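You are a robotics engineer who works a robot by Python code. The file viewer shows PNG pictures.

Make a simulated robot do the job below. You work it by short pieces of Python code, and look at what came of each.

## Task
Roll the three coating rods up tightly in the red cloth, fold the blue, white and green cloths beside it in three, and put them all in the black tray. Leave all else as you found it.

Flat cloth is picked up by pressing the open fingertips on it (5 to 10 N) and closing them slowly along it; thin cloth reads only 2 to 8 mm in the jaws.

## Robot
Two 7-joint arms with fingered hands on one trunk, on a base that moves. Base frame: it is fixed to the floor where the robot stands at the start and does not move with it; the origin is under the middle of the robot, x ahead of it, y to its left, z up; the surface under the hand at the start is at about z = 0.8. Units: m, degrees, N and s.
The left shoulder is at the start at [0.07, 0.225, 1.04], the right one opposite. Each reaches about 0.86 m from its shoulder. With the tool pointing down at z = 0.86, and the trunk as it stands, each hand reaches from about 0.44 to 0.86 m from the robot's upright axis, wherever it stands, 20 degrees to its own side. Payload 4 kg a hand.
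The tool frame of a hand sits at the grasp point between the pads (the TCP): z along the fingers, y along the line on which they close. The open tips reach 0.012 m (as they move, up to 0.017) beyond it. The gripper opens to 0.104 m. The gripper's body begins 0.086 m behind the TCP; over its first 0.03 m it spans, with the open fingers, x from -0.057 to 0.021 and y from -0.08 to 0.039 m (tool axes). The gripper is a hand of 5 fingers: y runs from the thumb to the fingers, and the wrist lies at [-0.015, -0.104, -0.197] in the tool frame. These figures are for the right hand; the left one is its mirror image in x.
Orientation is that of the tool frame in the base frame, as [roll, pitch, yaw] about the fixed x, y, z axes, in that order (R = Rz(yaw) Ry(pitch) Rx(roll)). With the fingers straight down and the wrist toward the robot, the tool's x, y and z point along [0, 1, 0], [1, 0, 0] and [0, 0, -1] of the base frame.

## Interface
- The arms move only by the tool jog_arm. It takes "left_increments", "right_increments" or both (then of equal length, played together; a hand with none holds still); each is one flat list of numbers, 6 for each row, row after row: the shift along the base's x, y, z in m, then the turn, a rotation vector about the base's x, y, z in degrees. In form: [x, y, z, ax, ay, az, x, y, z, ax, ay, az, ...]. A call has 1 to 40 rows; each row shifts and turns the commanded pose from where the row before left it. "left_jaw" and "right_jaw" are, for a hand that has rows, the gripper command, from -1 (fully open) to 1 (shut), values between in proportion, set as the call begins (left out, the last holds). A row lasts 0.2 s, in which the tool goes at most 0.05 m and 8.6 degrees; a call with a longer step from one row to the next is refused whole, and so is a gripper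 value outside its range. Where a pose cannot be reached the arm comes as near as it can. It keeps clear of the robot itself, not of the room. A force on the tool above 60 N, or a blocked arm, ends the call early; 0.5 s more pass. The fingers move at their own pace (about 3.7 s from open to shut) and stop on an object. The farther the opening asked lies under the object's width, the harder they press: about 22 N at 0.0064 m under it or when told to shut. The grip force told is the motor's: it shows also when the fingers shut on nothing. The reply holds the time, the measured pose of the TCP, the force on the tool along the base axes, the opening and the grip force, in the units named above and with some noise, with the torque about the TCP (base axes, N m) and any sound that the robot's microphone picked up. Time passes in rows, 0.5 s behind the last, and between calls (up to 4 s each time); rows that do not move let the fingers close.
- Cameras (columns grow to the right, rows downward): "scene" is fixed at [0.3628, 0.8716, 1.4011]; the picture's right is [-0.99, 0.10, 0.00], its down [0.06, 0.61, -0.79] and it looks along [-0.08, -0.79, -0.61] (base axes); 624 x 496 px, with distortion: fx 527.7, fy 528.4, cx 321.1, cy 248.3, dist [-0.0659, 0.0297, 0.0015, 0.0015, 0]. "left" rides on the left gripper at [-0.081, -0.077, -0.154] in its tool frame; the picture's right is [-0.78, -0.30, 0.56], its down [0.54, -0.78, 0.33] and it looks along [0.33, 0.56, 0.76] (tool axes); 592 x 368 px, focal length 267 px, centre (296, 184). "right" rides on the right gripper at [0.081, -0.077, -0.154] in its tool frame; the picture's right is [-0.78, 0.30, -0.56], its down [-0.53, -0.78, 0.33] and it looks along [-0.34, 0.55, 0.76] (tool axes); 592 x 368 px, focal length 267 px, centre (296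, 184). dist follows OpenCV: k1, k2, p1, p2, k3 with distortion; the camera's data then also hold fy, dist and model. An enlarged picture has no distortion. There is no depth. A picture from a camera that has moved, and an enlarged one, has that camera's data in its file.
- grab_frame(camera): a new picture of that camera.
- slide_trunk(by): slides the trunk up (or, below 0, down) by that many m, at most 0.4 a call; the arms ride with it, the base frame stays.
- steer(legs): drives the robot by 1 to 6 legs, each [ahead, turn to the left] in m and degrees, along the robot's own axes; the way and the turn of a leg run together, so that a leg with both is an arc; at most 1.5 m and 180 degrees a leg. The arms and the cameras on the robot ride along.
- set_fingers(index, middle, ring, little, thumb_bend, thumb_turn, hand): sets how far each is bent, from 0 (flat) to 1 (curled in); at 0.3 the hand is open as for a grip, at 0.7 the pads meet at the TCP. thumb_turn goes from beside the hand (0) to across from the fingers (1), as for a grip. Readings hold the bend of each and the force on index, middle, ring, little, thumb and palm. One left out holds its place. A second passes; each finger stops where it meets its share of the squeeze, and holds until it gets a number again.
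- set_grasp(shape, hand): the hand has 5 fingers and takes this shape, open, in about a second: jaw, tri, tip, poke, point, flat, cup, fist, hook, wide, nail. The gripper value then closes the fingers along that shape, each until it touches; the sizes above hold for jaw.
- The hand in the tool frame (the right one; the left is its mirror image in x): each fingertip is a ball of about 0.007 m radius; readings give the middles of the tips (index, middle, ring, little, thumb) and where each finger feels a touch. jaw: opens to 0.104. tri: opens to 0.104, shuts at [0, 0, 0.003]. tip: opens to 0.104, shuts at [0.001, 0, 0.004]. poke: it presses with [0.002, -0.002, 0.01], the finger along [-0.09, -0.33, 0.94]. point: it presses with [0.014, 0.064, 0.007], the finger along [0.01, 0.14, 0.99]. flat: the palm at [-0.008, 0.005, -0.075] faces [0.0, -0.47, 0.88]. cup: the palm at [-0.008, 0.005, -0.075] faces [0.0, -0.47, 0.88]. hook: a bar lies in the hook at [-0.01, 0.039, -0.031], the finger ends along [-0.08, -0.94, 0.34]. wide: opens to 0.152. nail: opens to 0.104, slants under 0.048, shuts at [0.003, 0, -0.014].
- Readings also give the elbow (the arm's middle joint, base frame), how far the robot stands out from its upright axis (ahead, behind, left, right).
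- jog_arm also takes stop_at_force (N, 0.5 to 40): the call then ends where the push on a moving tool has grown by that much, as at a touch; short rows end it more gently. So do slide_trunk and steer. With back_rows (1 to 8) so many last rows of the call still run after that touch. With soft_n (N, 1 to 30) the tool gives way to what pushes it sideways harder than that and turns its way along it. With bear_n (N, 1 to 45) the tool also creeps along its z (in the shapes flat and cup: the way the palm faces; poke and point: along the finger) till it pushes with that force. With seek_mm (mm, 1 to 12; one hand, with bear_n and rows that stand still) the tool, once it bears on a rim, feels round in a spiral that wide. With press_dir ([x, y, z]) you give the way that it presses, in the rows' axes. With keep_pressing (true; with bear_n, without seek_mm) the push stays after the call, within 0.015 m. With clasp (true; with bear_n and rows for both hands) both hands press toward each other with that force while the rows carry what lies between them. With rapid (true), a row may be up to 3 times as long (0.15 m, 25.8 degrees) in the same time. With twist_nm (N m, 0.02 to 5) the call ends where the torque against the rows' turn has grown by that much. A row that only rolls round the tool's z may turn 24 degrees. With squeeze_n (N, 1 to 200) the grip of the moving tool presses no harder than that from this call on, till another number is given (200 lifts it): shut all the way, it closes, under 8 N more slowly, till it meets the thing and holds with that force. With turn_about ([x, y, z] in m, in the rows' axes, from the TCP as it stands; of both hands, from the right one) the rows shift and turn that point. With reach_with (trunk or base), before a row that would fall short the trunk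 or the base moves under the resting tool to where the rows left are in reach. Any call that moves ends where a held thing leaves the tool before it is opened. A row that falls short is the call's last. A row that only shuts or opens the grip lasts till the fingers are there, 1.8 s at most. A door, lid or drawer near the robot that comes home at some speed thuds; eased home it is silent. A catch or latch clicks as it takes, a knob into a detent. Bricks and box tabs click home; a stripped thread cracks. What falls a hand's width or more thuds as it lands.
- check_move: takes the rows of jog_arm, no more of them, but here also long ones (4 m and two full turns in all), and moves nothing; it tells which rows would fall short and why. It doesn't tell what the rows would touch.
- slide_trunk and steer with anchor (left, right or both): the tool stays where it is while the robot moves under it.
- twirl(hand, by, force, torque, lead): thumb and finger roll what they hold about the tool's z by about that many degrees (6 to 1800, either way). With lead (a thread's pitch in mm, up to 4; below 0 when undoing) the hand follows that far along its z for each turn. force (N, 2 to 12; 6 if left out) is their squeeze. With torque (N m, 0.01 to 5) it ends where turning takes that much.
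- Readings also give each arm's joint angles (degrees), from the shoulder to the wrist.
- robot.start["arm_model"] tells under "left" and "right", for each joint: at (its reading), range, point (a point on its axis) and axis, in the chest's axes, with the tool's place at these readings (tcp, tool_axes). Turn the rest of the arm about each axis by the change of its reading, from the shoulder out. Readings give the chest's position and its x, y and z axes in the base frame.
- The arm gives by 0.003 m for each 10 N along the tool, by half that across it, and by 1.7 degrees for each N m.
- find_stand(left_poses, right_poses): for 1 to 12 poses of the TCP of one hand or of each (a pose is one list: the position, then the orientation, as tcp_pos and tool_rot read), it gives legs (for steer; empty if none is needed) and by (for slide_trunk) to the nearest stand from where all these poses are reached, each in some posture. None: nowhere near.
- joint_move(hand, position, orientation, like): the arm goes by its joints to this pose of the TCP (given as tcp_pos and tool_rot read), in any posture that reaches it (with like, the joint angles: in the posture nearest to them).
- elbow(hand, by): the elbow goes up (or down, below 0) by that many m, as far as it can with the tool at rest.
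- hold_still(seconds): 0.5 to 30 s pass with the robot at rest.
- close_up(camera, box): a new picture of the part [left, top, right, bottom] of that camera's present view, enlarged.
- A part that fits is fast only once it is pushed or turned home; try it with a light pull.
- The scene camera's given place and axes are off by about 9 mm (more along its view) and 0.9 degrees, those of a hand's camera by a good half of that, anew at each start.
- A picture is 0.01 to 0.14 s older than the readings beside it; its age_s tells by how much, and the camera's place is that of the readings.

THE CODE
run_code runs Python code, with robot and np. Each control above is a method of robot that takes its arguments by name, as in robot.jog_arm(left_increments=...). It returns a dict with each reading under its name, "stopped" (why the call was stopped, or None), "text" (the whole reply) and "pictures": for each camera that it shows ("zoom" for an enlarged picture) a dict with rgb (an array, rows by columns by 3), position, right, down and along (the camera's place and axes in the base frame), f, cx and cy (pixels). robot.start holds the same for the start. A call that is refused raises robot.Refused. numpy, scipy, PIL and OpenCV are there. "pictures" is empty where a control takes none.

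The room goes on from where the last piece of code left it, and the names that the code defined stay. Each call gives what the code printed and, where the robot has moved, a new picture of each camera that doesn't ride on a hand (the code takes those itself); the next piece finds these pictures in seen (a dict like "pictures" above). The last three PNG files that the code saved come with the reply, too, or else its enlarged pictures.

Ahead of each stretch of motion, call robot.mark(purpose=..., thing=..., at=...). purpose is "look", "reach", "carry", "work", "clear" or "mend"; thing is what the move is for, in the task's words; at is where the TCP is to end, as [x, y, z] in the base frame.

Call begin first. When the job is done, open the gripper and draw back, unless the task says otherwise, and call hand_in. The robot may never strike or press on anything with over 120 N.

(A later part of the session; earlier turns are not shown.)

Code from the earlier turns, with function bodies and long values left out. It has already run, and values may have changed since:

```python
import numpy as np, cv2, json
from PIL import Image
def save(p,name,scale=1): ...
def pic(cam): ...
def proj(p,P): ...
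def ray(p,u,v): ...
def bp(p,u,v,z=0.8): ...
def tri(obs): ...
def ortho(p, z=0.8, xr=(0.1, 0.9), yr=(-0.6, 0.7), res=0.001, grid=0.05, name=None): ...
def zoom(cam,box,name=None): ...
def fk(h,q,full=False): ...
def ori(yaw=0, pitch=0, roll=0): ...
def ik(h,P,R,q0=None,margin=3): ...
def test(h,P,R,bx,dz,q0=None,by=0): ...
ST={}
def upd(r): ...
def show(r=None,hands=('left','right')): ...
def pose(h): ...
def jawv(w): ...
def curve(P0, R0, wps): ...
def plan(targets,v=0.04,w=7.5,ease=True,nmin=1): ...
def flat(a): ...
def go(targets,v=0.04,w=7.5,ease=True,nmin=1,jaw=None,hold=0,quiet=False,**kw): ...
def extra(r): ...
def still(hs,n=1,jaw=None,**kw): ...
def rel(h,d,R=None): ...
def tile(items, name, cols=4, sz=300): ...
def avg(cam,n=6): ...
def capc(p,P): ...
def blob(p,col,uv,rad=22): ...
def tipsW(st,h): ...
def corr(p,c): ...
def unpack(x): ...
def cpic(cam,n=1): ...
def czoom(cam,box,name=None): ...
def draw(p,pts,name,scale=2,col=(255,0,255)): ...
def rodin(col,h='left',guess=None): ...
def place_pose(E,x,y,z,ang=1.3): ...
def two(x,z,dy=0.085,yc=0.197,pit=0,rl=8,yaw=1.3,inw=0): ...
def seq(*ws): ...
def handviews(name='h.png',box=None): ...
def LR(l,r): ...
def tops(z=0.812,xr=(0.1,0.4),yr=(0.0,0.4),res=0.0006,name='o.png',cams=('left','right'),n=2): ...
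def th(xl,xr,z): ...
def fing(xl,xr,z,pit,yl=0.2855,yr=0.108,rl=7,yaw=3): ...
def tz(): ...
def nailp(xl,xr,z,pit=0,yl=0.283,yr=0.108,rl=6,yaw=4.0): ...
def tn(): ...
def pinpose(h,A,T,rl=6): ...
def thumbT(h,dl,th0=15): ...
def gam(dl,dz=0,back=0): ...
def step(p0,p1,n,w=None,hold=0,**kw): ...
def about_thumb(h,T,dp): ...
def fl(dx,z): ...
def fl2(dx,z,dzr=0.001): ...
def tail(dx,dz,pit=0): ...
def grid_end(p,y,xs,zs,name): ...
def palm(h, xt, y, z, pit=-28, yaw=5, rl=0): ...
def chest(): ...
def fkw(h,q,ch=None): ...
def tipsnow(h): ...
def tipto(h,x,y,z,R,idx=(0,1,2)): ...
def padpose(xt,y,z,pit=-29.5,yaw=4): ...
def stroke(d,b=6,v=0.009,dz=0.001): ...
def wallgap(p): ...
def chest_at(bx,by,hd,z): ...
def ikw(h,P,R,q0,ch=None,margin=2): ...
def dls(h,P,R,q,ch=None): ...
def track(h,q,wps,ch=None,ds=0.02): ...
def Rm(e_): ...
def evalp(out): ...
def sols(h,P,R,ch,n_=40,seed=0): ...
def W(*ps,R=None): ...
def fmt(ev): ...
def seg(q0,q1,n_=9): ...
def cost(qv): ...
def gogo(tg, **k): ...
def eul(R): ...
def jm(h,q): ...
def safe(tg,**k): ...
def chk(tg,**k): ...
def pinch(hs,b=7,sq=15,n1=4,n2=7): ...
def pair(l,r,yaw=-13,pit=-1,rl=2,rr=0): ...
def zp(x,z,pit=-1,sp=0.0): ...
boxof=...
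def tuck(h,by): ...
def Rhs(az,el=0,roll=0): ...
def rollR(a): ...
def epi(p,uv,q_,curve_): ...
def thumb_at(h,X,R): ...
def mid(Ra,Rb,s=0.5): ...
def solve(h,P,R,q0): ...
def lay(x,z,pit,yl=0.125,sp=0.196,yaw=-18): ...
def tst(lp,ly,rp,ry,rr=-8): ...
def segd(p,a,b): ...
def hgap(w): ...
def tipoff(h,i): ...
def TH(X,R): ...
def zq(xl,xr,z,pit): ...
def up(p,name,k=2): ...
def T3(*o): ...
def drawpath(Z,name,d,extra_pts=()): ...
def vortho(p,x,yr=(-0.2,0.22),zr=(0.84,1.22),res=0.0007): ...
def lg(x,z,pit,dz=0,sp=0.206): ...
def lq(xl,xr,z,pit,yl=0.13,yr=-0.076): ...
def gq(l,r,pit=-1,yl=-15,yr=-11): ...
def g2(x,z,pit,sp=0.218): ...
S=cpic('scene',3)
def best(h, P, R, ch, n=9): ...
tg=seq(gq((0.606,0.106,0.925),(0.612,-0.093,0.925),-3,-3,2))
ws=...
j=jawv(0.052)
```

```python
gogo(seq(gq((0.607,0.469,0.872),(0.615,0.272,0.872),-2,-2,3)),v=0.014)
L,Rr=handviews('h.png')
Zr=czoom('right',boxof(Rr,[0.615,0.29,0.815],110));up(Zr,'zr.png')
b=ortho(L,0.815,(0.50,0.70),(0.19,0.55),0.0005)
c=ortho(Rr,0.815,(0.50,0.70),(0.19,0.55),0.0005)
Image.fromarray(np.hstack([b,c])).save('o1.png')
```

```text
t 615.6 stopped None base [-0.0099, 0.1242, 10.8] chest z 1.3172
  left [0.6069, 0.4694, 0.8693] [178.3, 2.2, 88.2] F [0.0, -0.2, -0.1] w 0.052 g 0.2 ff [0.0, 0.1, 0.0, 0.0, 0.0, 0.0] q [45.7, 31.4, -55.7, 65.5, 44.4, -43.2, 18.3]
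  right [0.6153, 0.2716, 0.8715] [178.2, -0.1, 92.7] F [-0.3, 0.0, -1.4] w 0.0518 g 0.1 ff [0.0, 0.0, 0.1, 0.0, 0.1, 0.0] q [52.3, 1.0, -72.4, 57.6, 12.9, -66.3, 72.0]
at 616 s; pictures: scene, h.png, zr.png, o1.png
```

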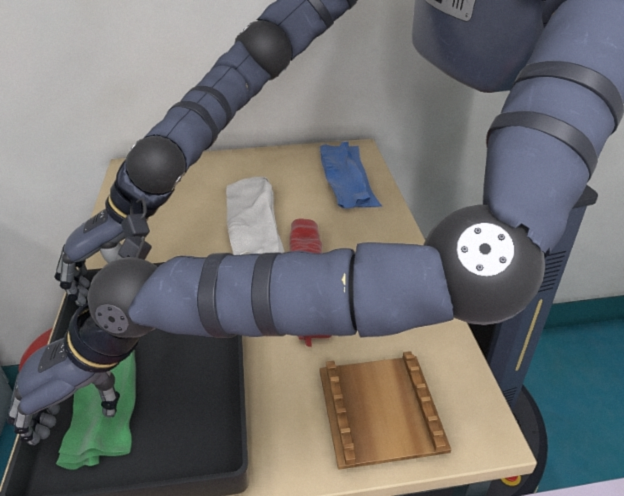

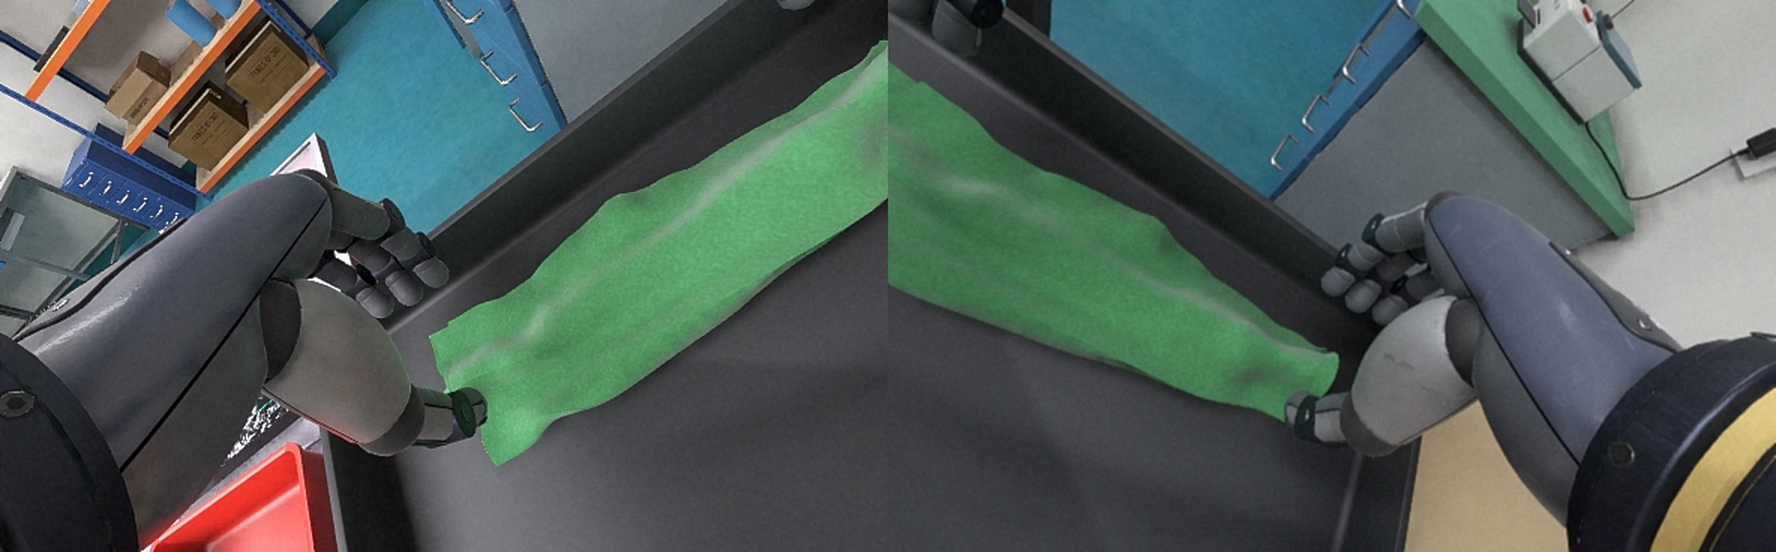

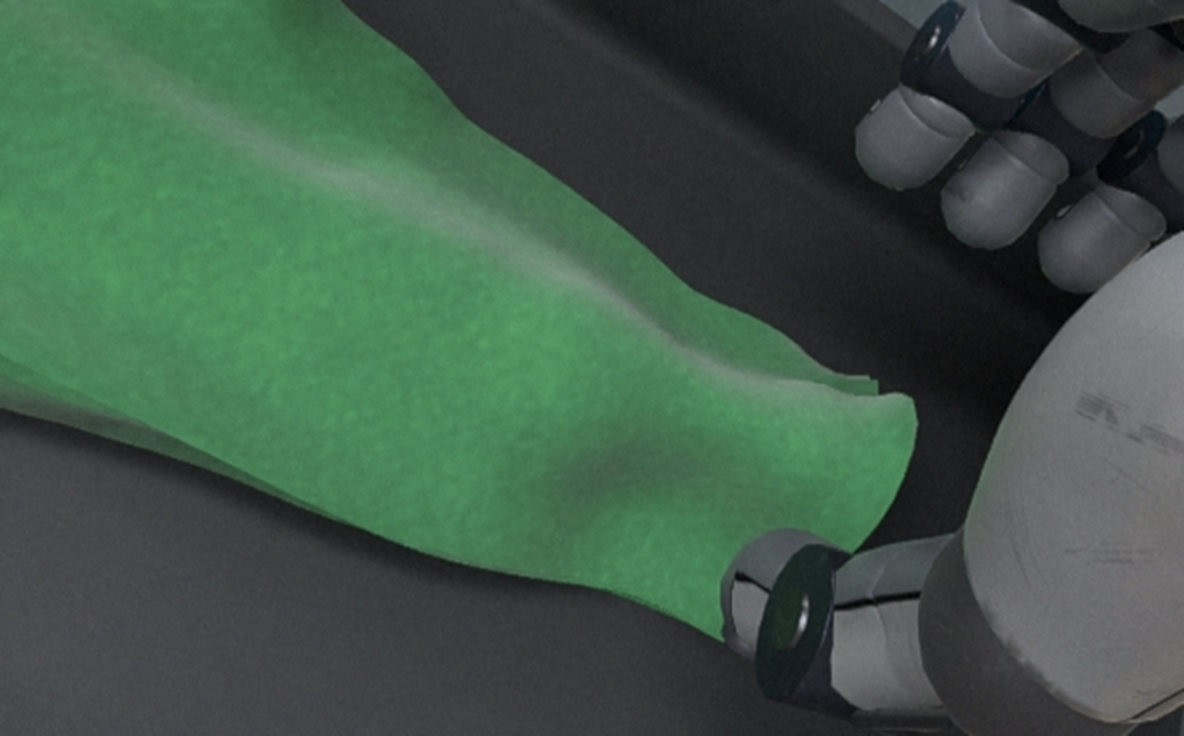

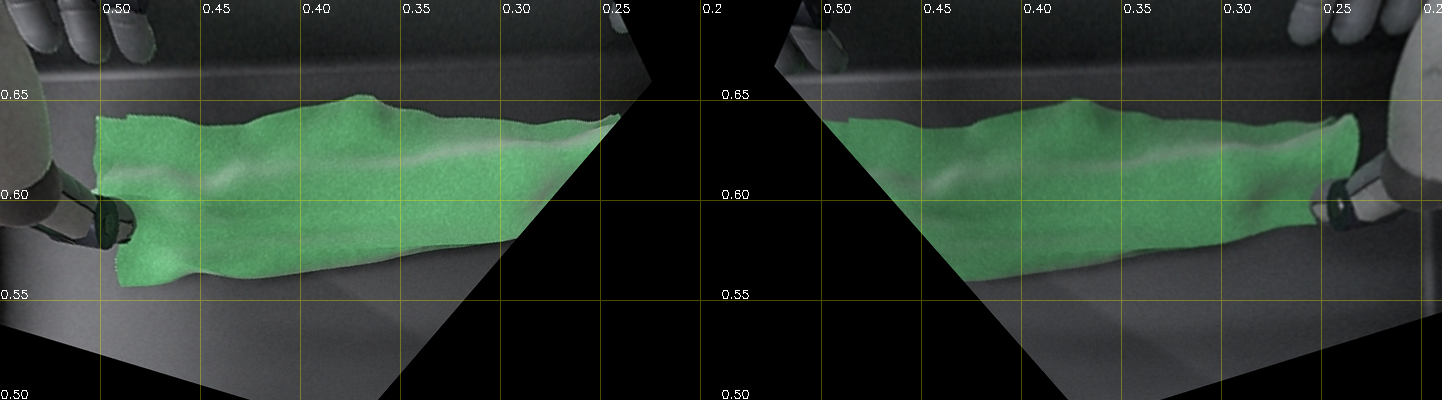

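```python
robot.mark(purpose='work',thing='green cloth (smooth its end)',at=[0.614,0.277,0.819])
Rg=ori(3,-1,0)
gogo({'right':[(np.array([0.6145,0.277,0.85]),Rg)]},v=0.005,jaw={'right':jawv(0.027)})
gogo({'right':[(np.array([0.6145,0.277,0.8185]),Rg)]},v=0.008)
still(['right'],3,bear_n=6,press_dir=[0,0,-1])
Zr=czoom('right',[150,120,400,330]);up(Zr,'zr0.png',1)
still(['right'],6,jaw={'right':jawv(0.06)},bear_n=6,press_dir=[0,0,-1])
gogo({'right':[(np.array([0.611,0.277,0.872]),ori(3,-2,0))]},v=0.014)
L,Rr=handviews('h.png')
b=ortho(L,0.815,(0.50,0.70),(0.19,0.55),0.0005)
c=ortho(Rr,0.815,(0.50,0.70),(0.19,0.55),0.0005)
Image.fromarray(np.hstack([b,c])).save('o1.png')
```

```text
t 617.1 stopped None base [-0.0099, 0.1242, 10.8] chest z 1.3172
  right [0.6147, 0.2772, 0.8492] [178.9, 0.4, 93.3] F [0.5, -0.5, 1.1] w 0.0274 g 0.0 ff [0.0, 0.1, 0.0, 0.1, 0.0, 0.0] q [51.6, -1.9, -72.7, 51.2, 12.4, -62.5, 71.2]
t 618.6 stopped None base [-0.0099, 0.1242, 10.8] chest z 1.317
  right [0.614, 0.2768, 0.8188] [179.3, -0.1, 92.8] F [-0.2, -0.2, 1.8] w 0.0274 g 0.1 ff [0.1, 0.0, 0.1, 0.0, 0.0, 0.1] q [53.8, -3.7, -82.2, 43.9, 18.0, -56.1, 76.8]
t 619.7 stopped None base [-0.0099, 0.1242, 10.8] chest z 1.317
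  right [0.6143, 0.2774, 0.8187] [179.2, -0.1, 92.8] F [-0.3, -0.7, 6.2] w 0.0248 g 0.0 ff [0.0, 0.0, 0.0, 0.1, 0.0, 0.0] q [53.7, -3.9, -82.1, 43.4, 18.0, -55.8, 76.7]
t 622.5 stopped None base [-0.0099, 0.1242, 10.8] chest z 1.3169
  right [0.6133, 0.2774, 0.8181] [179.6, -0.2, 92.8] F [-1.0, -0.1, 4.9] w 0.059 g 0.1 ff [0.0, 0.0, 0.0, 0.0, 0.0, 0.0] q [53.7, -3.9, -82.0, 43.4, 18.3, -55.8, 76.4]
t 623.9 stopped None base [-0.0099, 0.1242, 10.8] chest z 1.3167
  right [0.6115, 0.276, 0.8689] [177.7, 0.1, 92.7] F [-0.7, 0.7, -3.0] w 0.0599 g 0.0 ff [0.1, 0.1, 0.0, 0.0, 0.0, 0.0] q [56.9, 1.4, -82.6, 57.4, 19.0, -65.0, 78.6]
at 624 s; pictures: scene, zr0.png, h.png, o1.png
```

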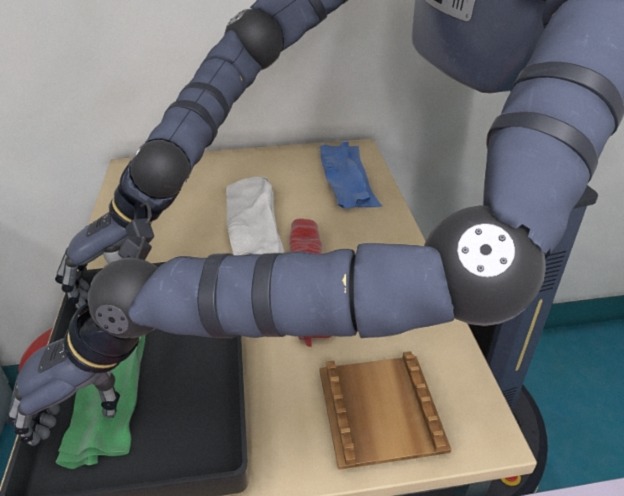

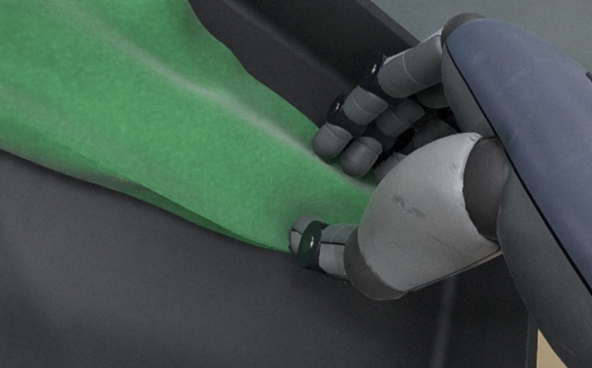

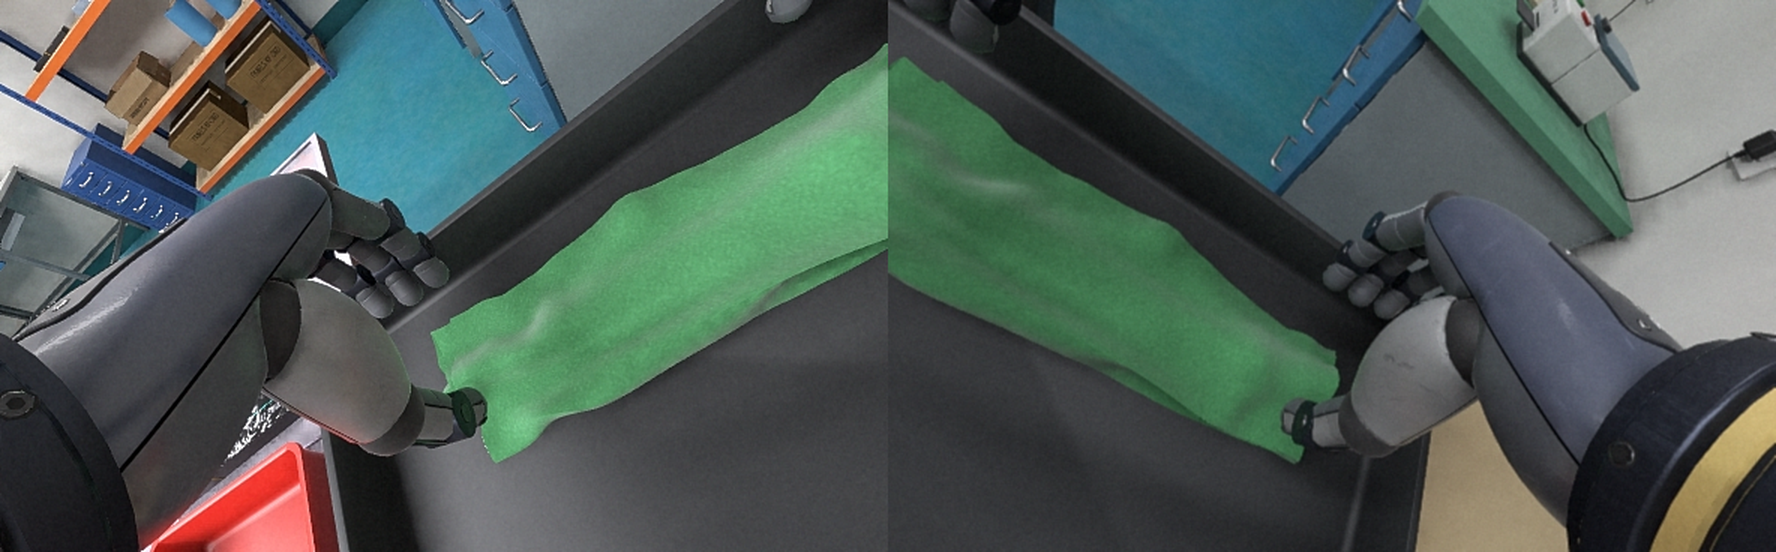

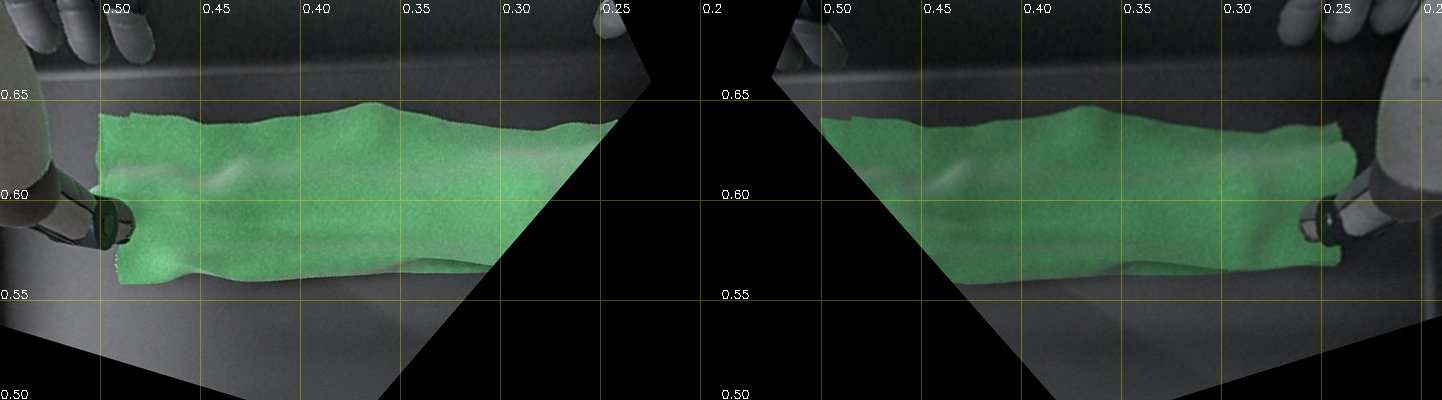

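```python
robot.mark(purpose='reach',thing='white cloth (folded)',at=[0.397,0.093,0.82])
tg=seq(gq((0.585,0.45,0.92),(0.595,0.262,0.92),-4,5,12),gq((0.51,0.39,0.93),(0.56,0.195,0.93),-5,14,20))
print([hgap({h:tg[h][i] for h in tg}) for i in range(2)])
if safe(tg,v=0.025):
    gogo(tg,v=0.025,jaw={'right':jawv(0.054),'left':jawv(0.054)})
    print(ST['right_elbow'])
    tuck('right',-0.13)
    print(ST['right_elbow'])
```

```text
[array([0.014, 0.079, 0.082]), array([0.023, 0.092, 0.093])]
left er 0.000 mg 39 j4 wall 0.592 ez 1.09 ey 0.56..0.58 [ 34.  36. -53. 105.  14. -71.  59.]
right er 0.000 mg 28 j2 wall 0.088 ez 1.14 ey -0.16..-0.04 [ 58.  27. -84.  96.  21. -66.  70.]
every row is in reach
t 626.0 stopped None base [-0.0099, 0.1242, 10.8] chest z 1.317
  left [0.5099, 0.3891, 0.9296] [175.0, 2.3, 104.3] F [0.9, -0.2, 0.5] w 0.0535 g 0.0 ff [0.0, 0.0, 0.0, 0.1, 0.0, 0.0] q [32.5, 35.6, -51.6, 105.1, 13.4, -71.6, 58.5]
  right [0.5596, 0.196, 0.93] [174.9, -0.1, 110.1] F [0.4, -0.5, -0.3] w 0.0535 g 0.0 ff [0.0, 0.0, 0.0, 0.1, 0.0, 0.0] q [58.4, 26.8, -84.6, 95.9, 21.6, -65.6, 71.0]
[0.381, -0.16, 1.16]
right elbow [0.269, -0.098, 1.032] [27.0, 10.6, -40.0, 95.8, 3.4, -73.8, 33.4]
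[0.269, -0.098, 1.032]
at 628 s; pictures: scene
```

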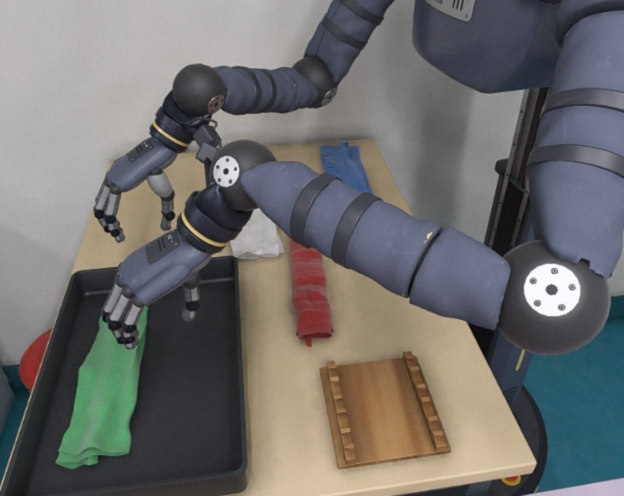

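```python
r=upd(robot.steer(legs=[[-0.06,-24]]));show();extra(r);print(ST['right_elbow'])
ws=[gq((0.40,0.097,0.875),(0.41,-0.092,0.875),-2,-6,-2)]
print(hgap(ws[0]))
if safe(seq(*ws),v=0.02):
    gogo(seq(*ws),v=0.02);print(ST['right_elbow'])
    L,Rr=handviews('h.png')
    b=ortho(L,0.812,(0.30,0.52),(-0.17,0.17),0.0005)
    c=ortho(Rr,0.812,(0.30,0.52),(-0.17,0.17),0.0005)
    Image.fromarray(np.hstack([b,c])).save('o1.png')
```

```text
t 629.7 stopped None base [-0.0682, 0.1303, -13.2] chest z 1.3164
  left [0.5129, 0.1566, 0.9302] [174.9, 1.9, 79.8] F [0.8, 0.1, 0.2] w 0.0535 g 0.1 ff [0.0, 0.0, 0.0, 0.1, 0.0, 0.0] q [33.5, 36.2, -52.8, 105.1, 14.0, -71.3, 58.7]
  right [0.4797, -0.0415, 0.9305] [174.9, -0.2, 86.1] F [-0.7, 0.2, -0.8] w 0.0535 g 0.0 ff [0.0, 0.0, 0.1, 0.1, 0.1, 0.0] q [27.1, 10.7, -40.1, 95.9, 3.5, -73.8, 33.5]
[0.095, -0.191, 1.033]
[0.012 0.077 0.075]
left er 0.000 mg 33 j6 wall 0.391 ez 1.04 ey 0.43..0.47 [ 24.  26. -61. 110.  -2. -82.  71.]
right er 0.000 mg 36 j2 wall 0.022 ez 1.02 ey -0.24..-0.20 [ 16.  22. -38. 103.   8. -68.  32.]
every row is in reach
t 631.7 stopped None base [-0.0683, 0.1303, -13.2] chest z 1.3167
  left [0.3998, 0.0975, 0.8749] [178.1, 2.0, 84.0] F [0.7, 0.0, 1.7] w 0.0535 g 0.1 ff [0.0, 0.1, 0.1, 0.0, 0.0, 0.1] q [23.8, 26.3, -60.6, 110.0, -2.2, -82.6, 71.1]
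  right [0.41, -0.0917, 0.8743] [178.1, -0.1, 88.2] F [1.4, 0.9, 1.2] w 0.0535 g 0.1 ff [0.0, 0.0, 0.1, 0.0, 0.1, 0.1] q [16.1, 21.7, -37.8, 103.1, 8.0, -67.9, 31.3]
[0.022, -0.237, 1.022]
at 632 s; pictures: scene, h.png, o1.png
```

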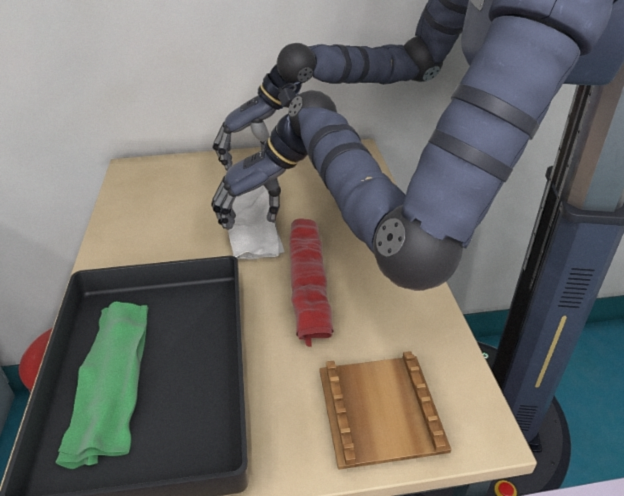

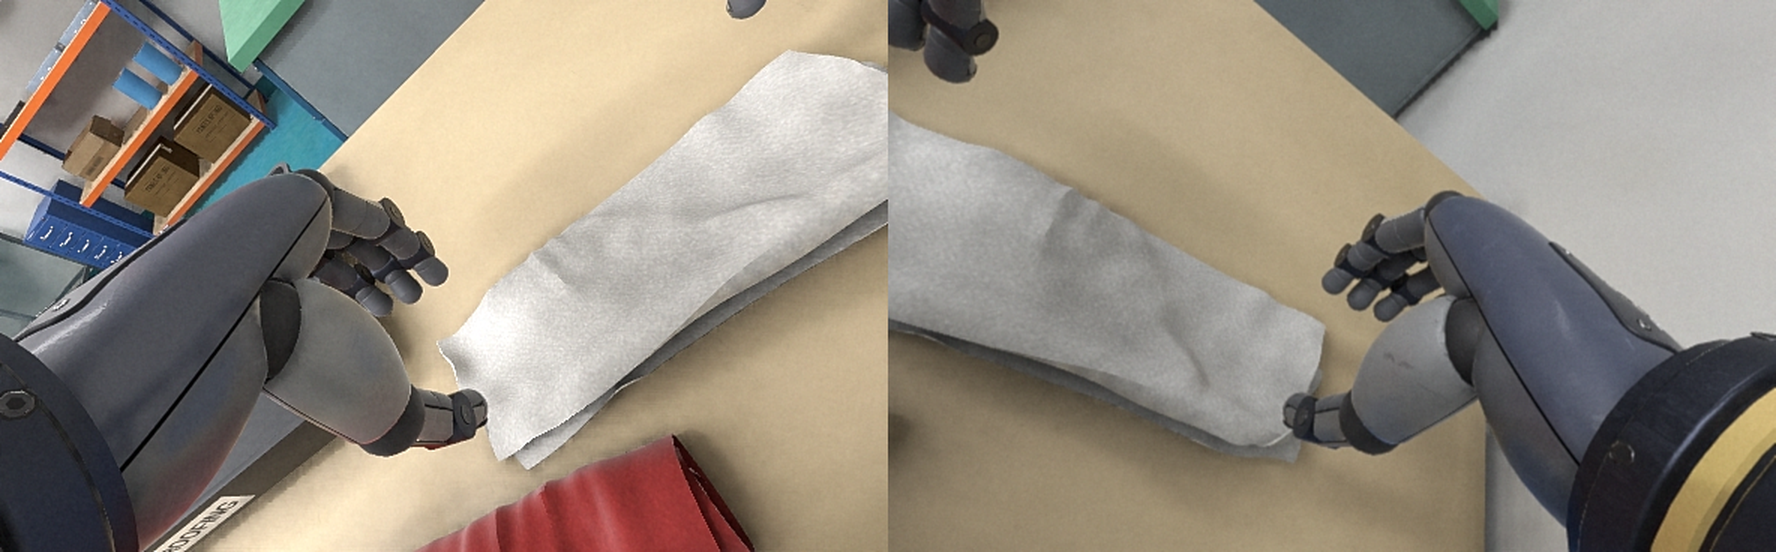

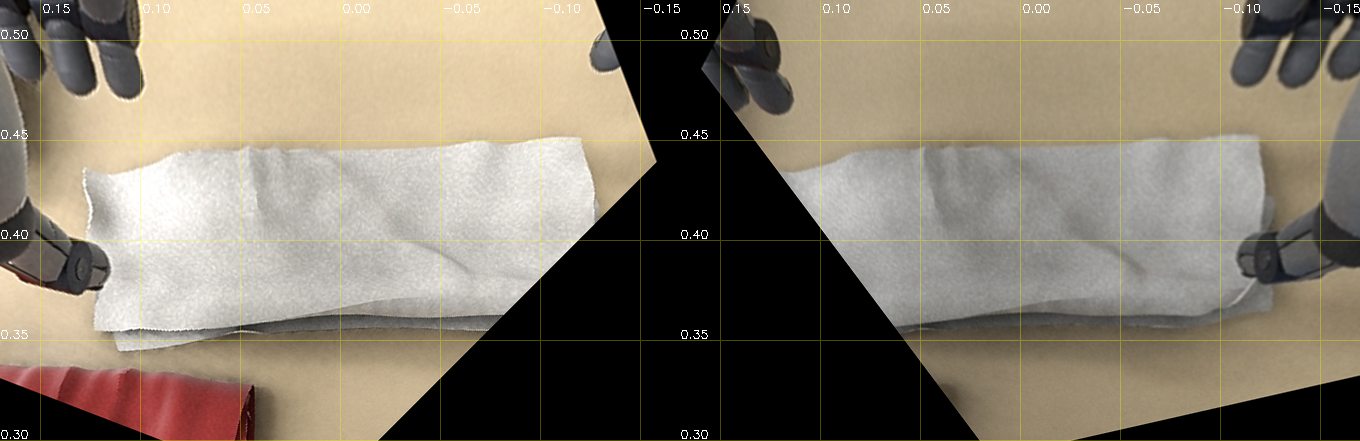

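```python
tuck('right',-0.025)
w=gq((0.397,0.094,0.818),(0.408,-0.091,0.818),-1,-10,-6);print(hgap(w))
if safe(seq(w),v=0.015):
    j=jawv(0.05)
    gogo(seq(w),v=0.015,jaw={'left':j,'right':j})
    still(['left','right'],4,bear_n=9,press_dir=[0,0,-1])
    for h in ('left','right'): print(tipsW(ST,h).round(3).tolist())
    handviews('h0.png')
    robot.mark(purpose='carry',thing='white cloth (folded) to the black tray',at=[0.528,0.465,0.822])
    still(['left','right'],8,jaw={'left':1,'right':1},bear_n=9,squeeze_n=15,press_dir=[0,0,-1])
    PL,_=pose('left');PR,_=pose('right')
    gogo({'left':[(PL+[0,0.001,0.05],None)],'right':[(PR+[0,-0.001,0.05],None)]},v=0.012)
    L,Rr=handviews('h.png')
    Zs=czoom('scene',boxof(S,[0.40,0.03,0.84],60));up(Zs,'zs.png')
```

```text
right elbow [0.007, -0.185, 1.001] [10.2, 12.6, -26.8, 103.0, 4.1, -69.1, 19.1]
[0.016 0.073 0.07 ]
left er 0.000 mg 36 j6 wall 0.393 ez 1.04 ey 0.43..0.43 [ 22.  26. -63. 101.  -4. -72.  71.]
right er 0.000 mg 33 j2 wall 0.081 ez 1.00 ey -0.18..-0.17 [  8.  10. -27.  95.  -2. -61.  23.]
every row is in reach
t 634.1 stopped None base [-0.0683, 0.1303, -13.2] chest z 1.3161
  left [0.3975, 0.0945, 0.818] [178.9, 1.9, 80.2] F [0.0, 0.4, 0.6] w 0.05 g 0.1 ff [0.1, 0.0, 0.1, 0.0, 0.0, 0.0] q [21.7, 25.8, -62.7, 101.4, -3.9, -71.9, 70.6]
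  right [0.4072, -0.0905, 0.8188] [178.8, -0.1, 83.7] F [0.5, 0.1, 1.9] w 0.0499 g 0.1 ff [0.1, 0.0, 0.0, 0.0, 0.0, 0.0] q [8.9, 12.5, -30.1, 95.0, -1.1, -61.6, 27.1]
t 635.4 stopped None base [-0.0683, 0.1303, -13.2] chest z 1.3162
  left [0.3978, 0.094, 0.8154] [179.0, 2.1, 80.2] F [0.1, 1.5, 8.3] w 0.0502 g 0.2 ff [0.0, 0.0, 0.0, 0.0, 0.0, 0.1] q [21.6, 25.6, -62.6, 100.7, -3.8, -71.1, 70.6]
  right [0.4073, -0.0904, 0.8149] [178.8, -0.1, 83.8] F [-0.9, -0.1, 7.6] w 0.0502 g 0.1 ff [0.0, 0.0, 0.0, 0.1, 0.0, 0.0] q [9.1, 12.3, -30.1, 94.0, -1.1, -60.9, 27.0]
[[0.429, 0.083, 0.813], [0.432, 0.099, 0.811], [0.436, 0.116, 0.814], [0.438, 0.131, 0.827], [0.366, 0.1, 0.812]]
[[0.44, -0.087, 0.811], [0.438, -0.104, 0.811], [0.438, -0.12, 0.815], [0.437, -0.137, 0.828], [0.375, -0.088, 0.811]]
t 639.9 stopped None base [-0.0683, 0.1303, -13.2] chest z 1.3161
  left [0.3973, 0.0924, 0.8168] [178.7, 2.3, 80.1] F [-1.2, -0.4, 9.8] w 0.0 g 15.1 ff [0.0, 0.0, 0.0, 0.0, 0.0, 0.0] q [21.5, 25.5, -62.6, 100.8, -4.1, -71.1, 70.7]
  right [0.4081, -0.0894, 0.8152] [178.6, -0.2, 83.8] F [-0.8, 2.0, 8.6] w 0.0 g 15.0 ff [0.0, 0.0, 0.0, 0.0, 0.1, 0.0] q [9.1, 12.2, -30.2, 93.9, -1.2, -60.6, 27.1]
t 641.8 stopped None base [-0.0683, 0.1303, -13.2] chest z 1.3161
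  left [0.3975, 0.0953, 0.8617] [178.9, 1.9, 80.2] F [-1.2, -0.7, 0.1] w 0.0 g 14.7 ff [0.1, 0.1, 0.0, 0.0, 0.0, 0.0] q [22.9, 26.8, -60.3, 108.5, -1.0, -78.5, 67.8]
  right [0.408, -0.0918, 0.8608] [178.8, -0.1, 83.8] F [-0.5, 2.4, -0.9] w 0.0 g 15.1 ff [0.0, 0.1, 0.1, 0.1, 0.1, 0.0] q [10.2, 12.9, -29.1, 101.5, 0.6, -68.9, 25.8]
at 642 s; pictures: scene, h0.png, h.png, zs.png
```

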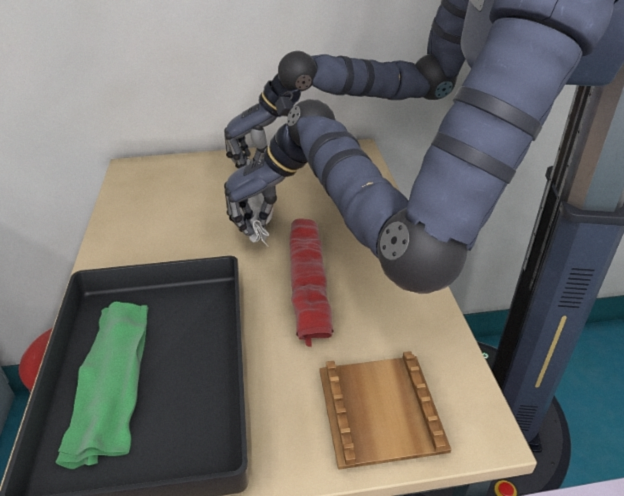

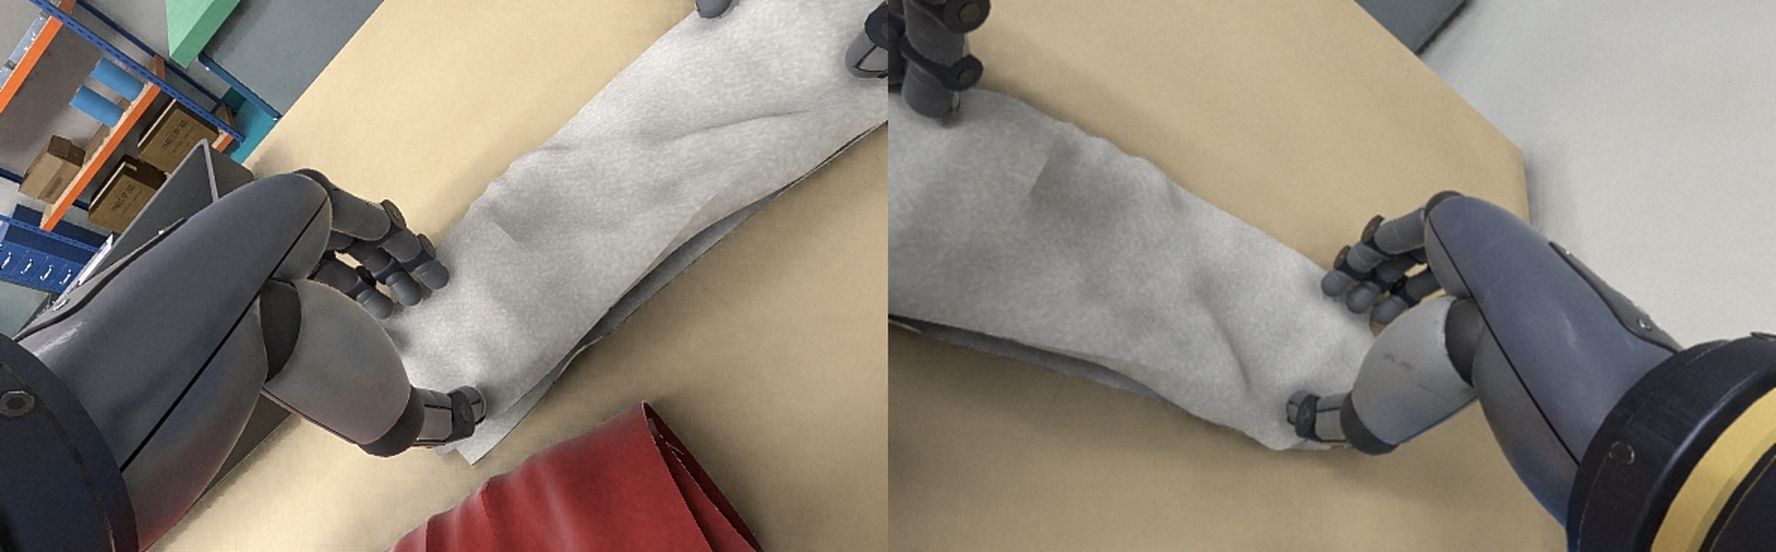

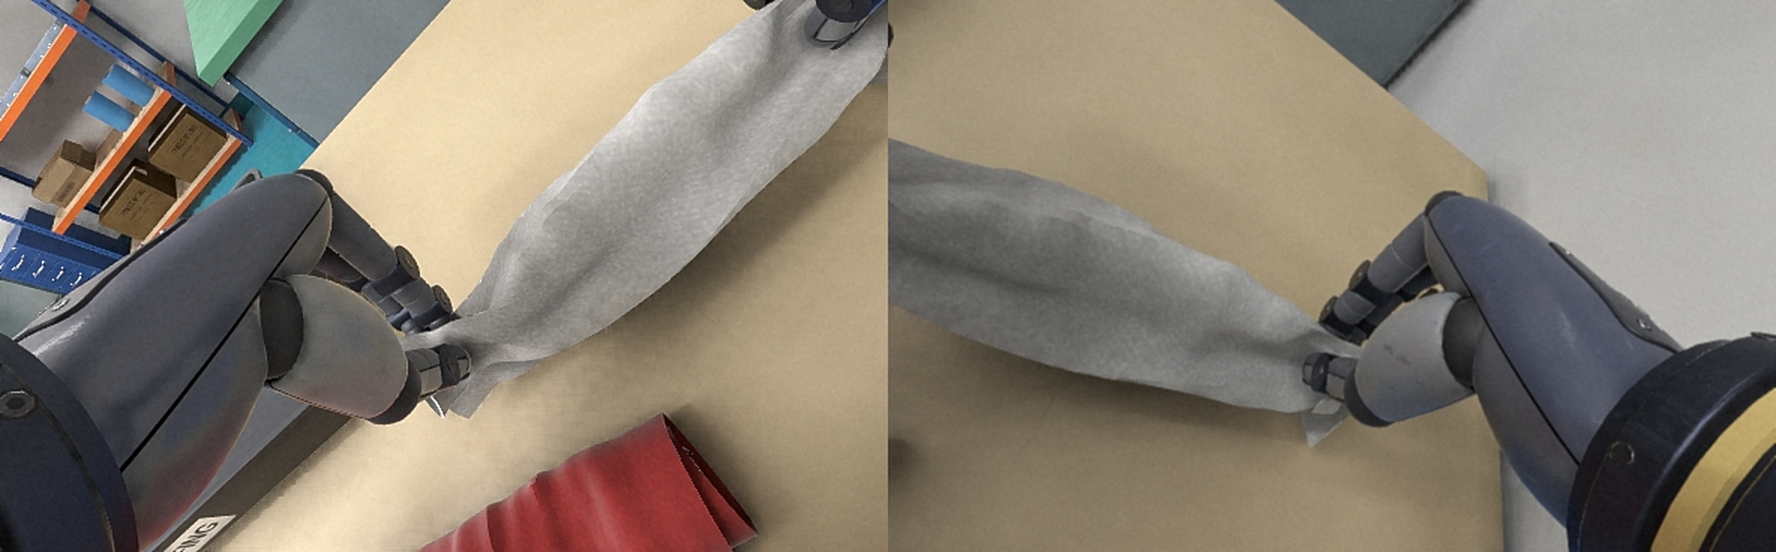

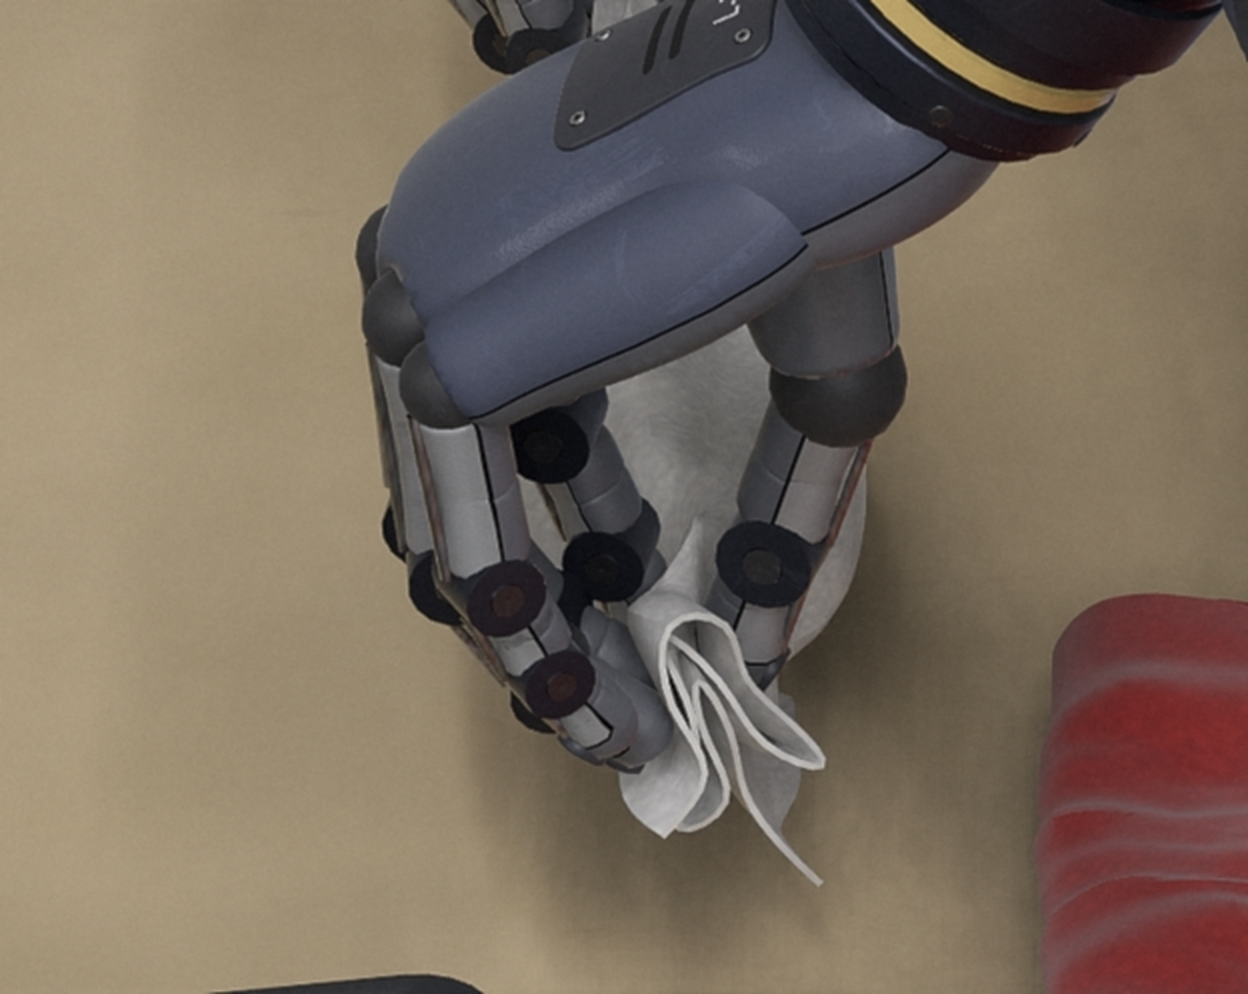

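```python
tg=seq(gq((0.42,0.11,0.91),(0.43,-0.077,0.91),-4,-10,-6),gq((0.505,0.165,0.93),(0.505,-0.022,0.93),-4,-14,-10))
print([hgap({h:tg[h][i] for h in tg}) for i in range(2)])
if safe(tg,v=0.022):
    gogo(tg,v=0.022)
    r=upd(robot.steer(legs=[[0,24]]));show();extra(r)
    ws=[gq((0.522,0.457,0.91),(0.536,0.271,0.91),-3,-6,-2),gq((0.526,0.462,0.865),(0.534,0.276,0.865),-2,-9,-5),gq((0.524,0.462,0.825),(0.532,0.276,0.825),-1,-9,-5)]
    print([hgap(w) for w in ws])
    if safe(seq(*ws),v=0.016):
        gogo(seq(*ws),v=0.016)
        L,Rr=handviews('h.png')
        Zs=czoom('scene',boxof(S,[0.53,0.40,0.83],110));up(Zs,'zs.png')
```

```text
[array([0.017, 0.075, 0.072]), array([0.019, 0.075, 0.071])]
left er 0.000 mg 30 j4 wall 0.401 ez 1.05 ey 0.44..0.48 [ 32.  39. -51. 107.  18. -69.  54.]
right er 0.000 mg 21 j2 wall 0.077 ez 1.00 ey -0.18..-0.12 [ 26.  -2. -33.  88.  -8. -75.  31.]
every row is in reach
t 644.2 stopped None base [-0.0683, 0.1303, -13.2] chest z 1.3165
  left [0.5054, 0.1655, 0.9309] [176.2, 2.1, 76.3] F [-0.6, -1.0, 1.3] w 0.0 g 15.0 ff [0.0, 0.0, 0.0, 0.1, 0.1, 0.1] q [32.7, 38.7, -51.7, 106.7, 18.0, -69.3, 54.7]
  right [0.5047, -0.0212, 0.9306] [175.9, 0.4, 80.0] F [-1.0, 1.1, 0.7] w 0.0 g 15.0 ff [0.1, 0.0, 0.0, 0.0, 0.0, 0.1] q [32.9, 6.6, -44.9, 88.0, 0.1, -76.4, 42.7]
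t 646.2 stopped None base [-0.073, 0.1246, 10.8] chest z 1.3165
  left [0.4405, 0.3951, 0.9308] [176.2, 2.0, 100.4] F [0.4, -0.5, 1.4] w 0.0 g 14.8 ff [0.0, 0.0, 0.0, 0.1, 0.0, 0.0] q [32.6, 38.6, -51.7, 106.7, 17.9, -69.4, 54.7]
  right [0.5162, 0.2245, 0.93] [175.9, 0.3, 104.0] F [-1.7, 1.5, 0.6] w 0.0 g 15.0 ff [0.1, 0.0, 0.0, 0.0, 0.1, 0.0] q [32.9, 6.6, -44.9, 88.0, 0.1, -76.3, 42.6]
[array([0.011, 0.074, 0.072]), array([0.013, 0.074, 0.071]), array([0.013, 0.074, 0.071])]
left er 0.000 mg 41 j4 wall 0.594 ez 1.10 ey 0.56..0.59 [ 43.  32. -58.  63.  52. -37.   7.]
right er 0.000 mg 13 j2 wall 0.149 ez 1.05 ey -0.05..0.03 [ 37. -10. -46.  51. -15. -66.  67.]
every row is in reach
t 649.6 stopped None base [-0.073, 0.1246, 10.8] chest z 1.3162
  left [0.5241, 0.4626, 0.8261] [178.7, 2.1, 81.2] F [1.9, -0.2, 3.0] w 0.0 g 15.0 ff [0.1, 0.1, 0.0, 0.0, 0.1, 0.0] q [42.2, 31.4, -56.8, 63.1, 50.9, -37.4, 6.6]
  right [0.5319, 0.2773, 0.8252] [178.9, 0.0, 84.9] F [1.4, -0.1, 3.0] w 0.0 g 15.1 ff [0.0, 0.0, 0.0, 0.1, 0.0, 0.0] q [47.1, -4.5, -70.2, 50.2, 5.0, -67.3, 79.9]
at 650 s; pictures: scene, h.png, zs.png
```

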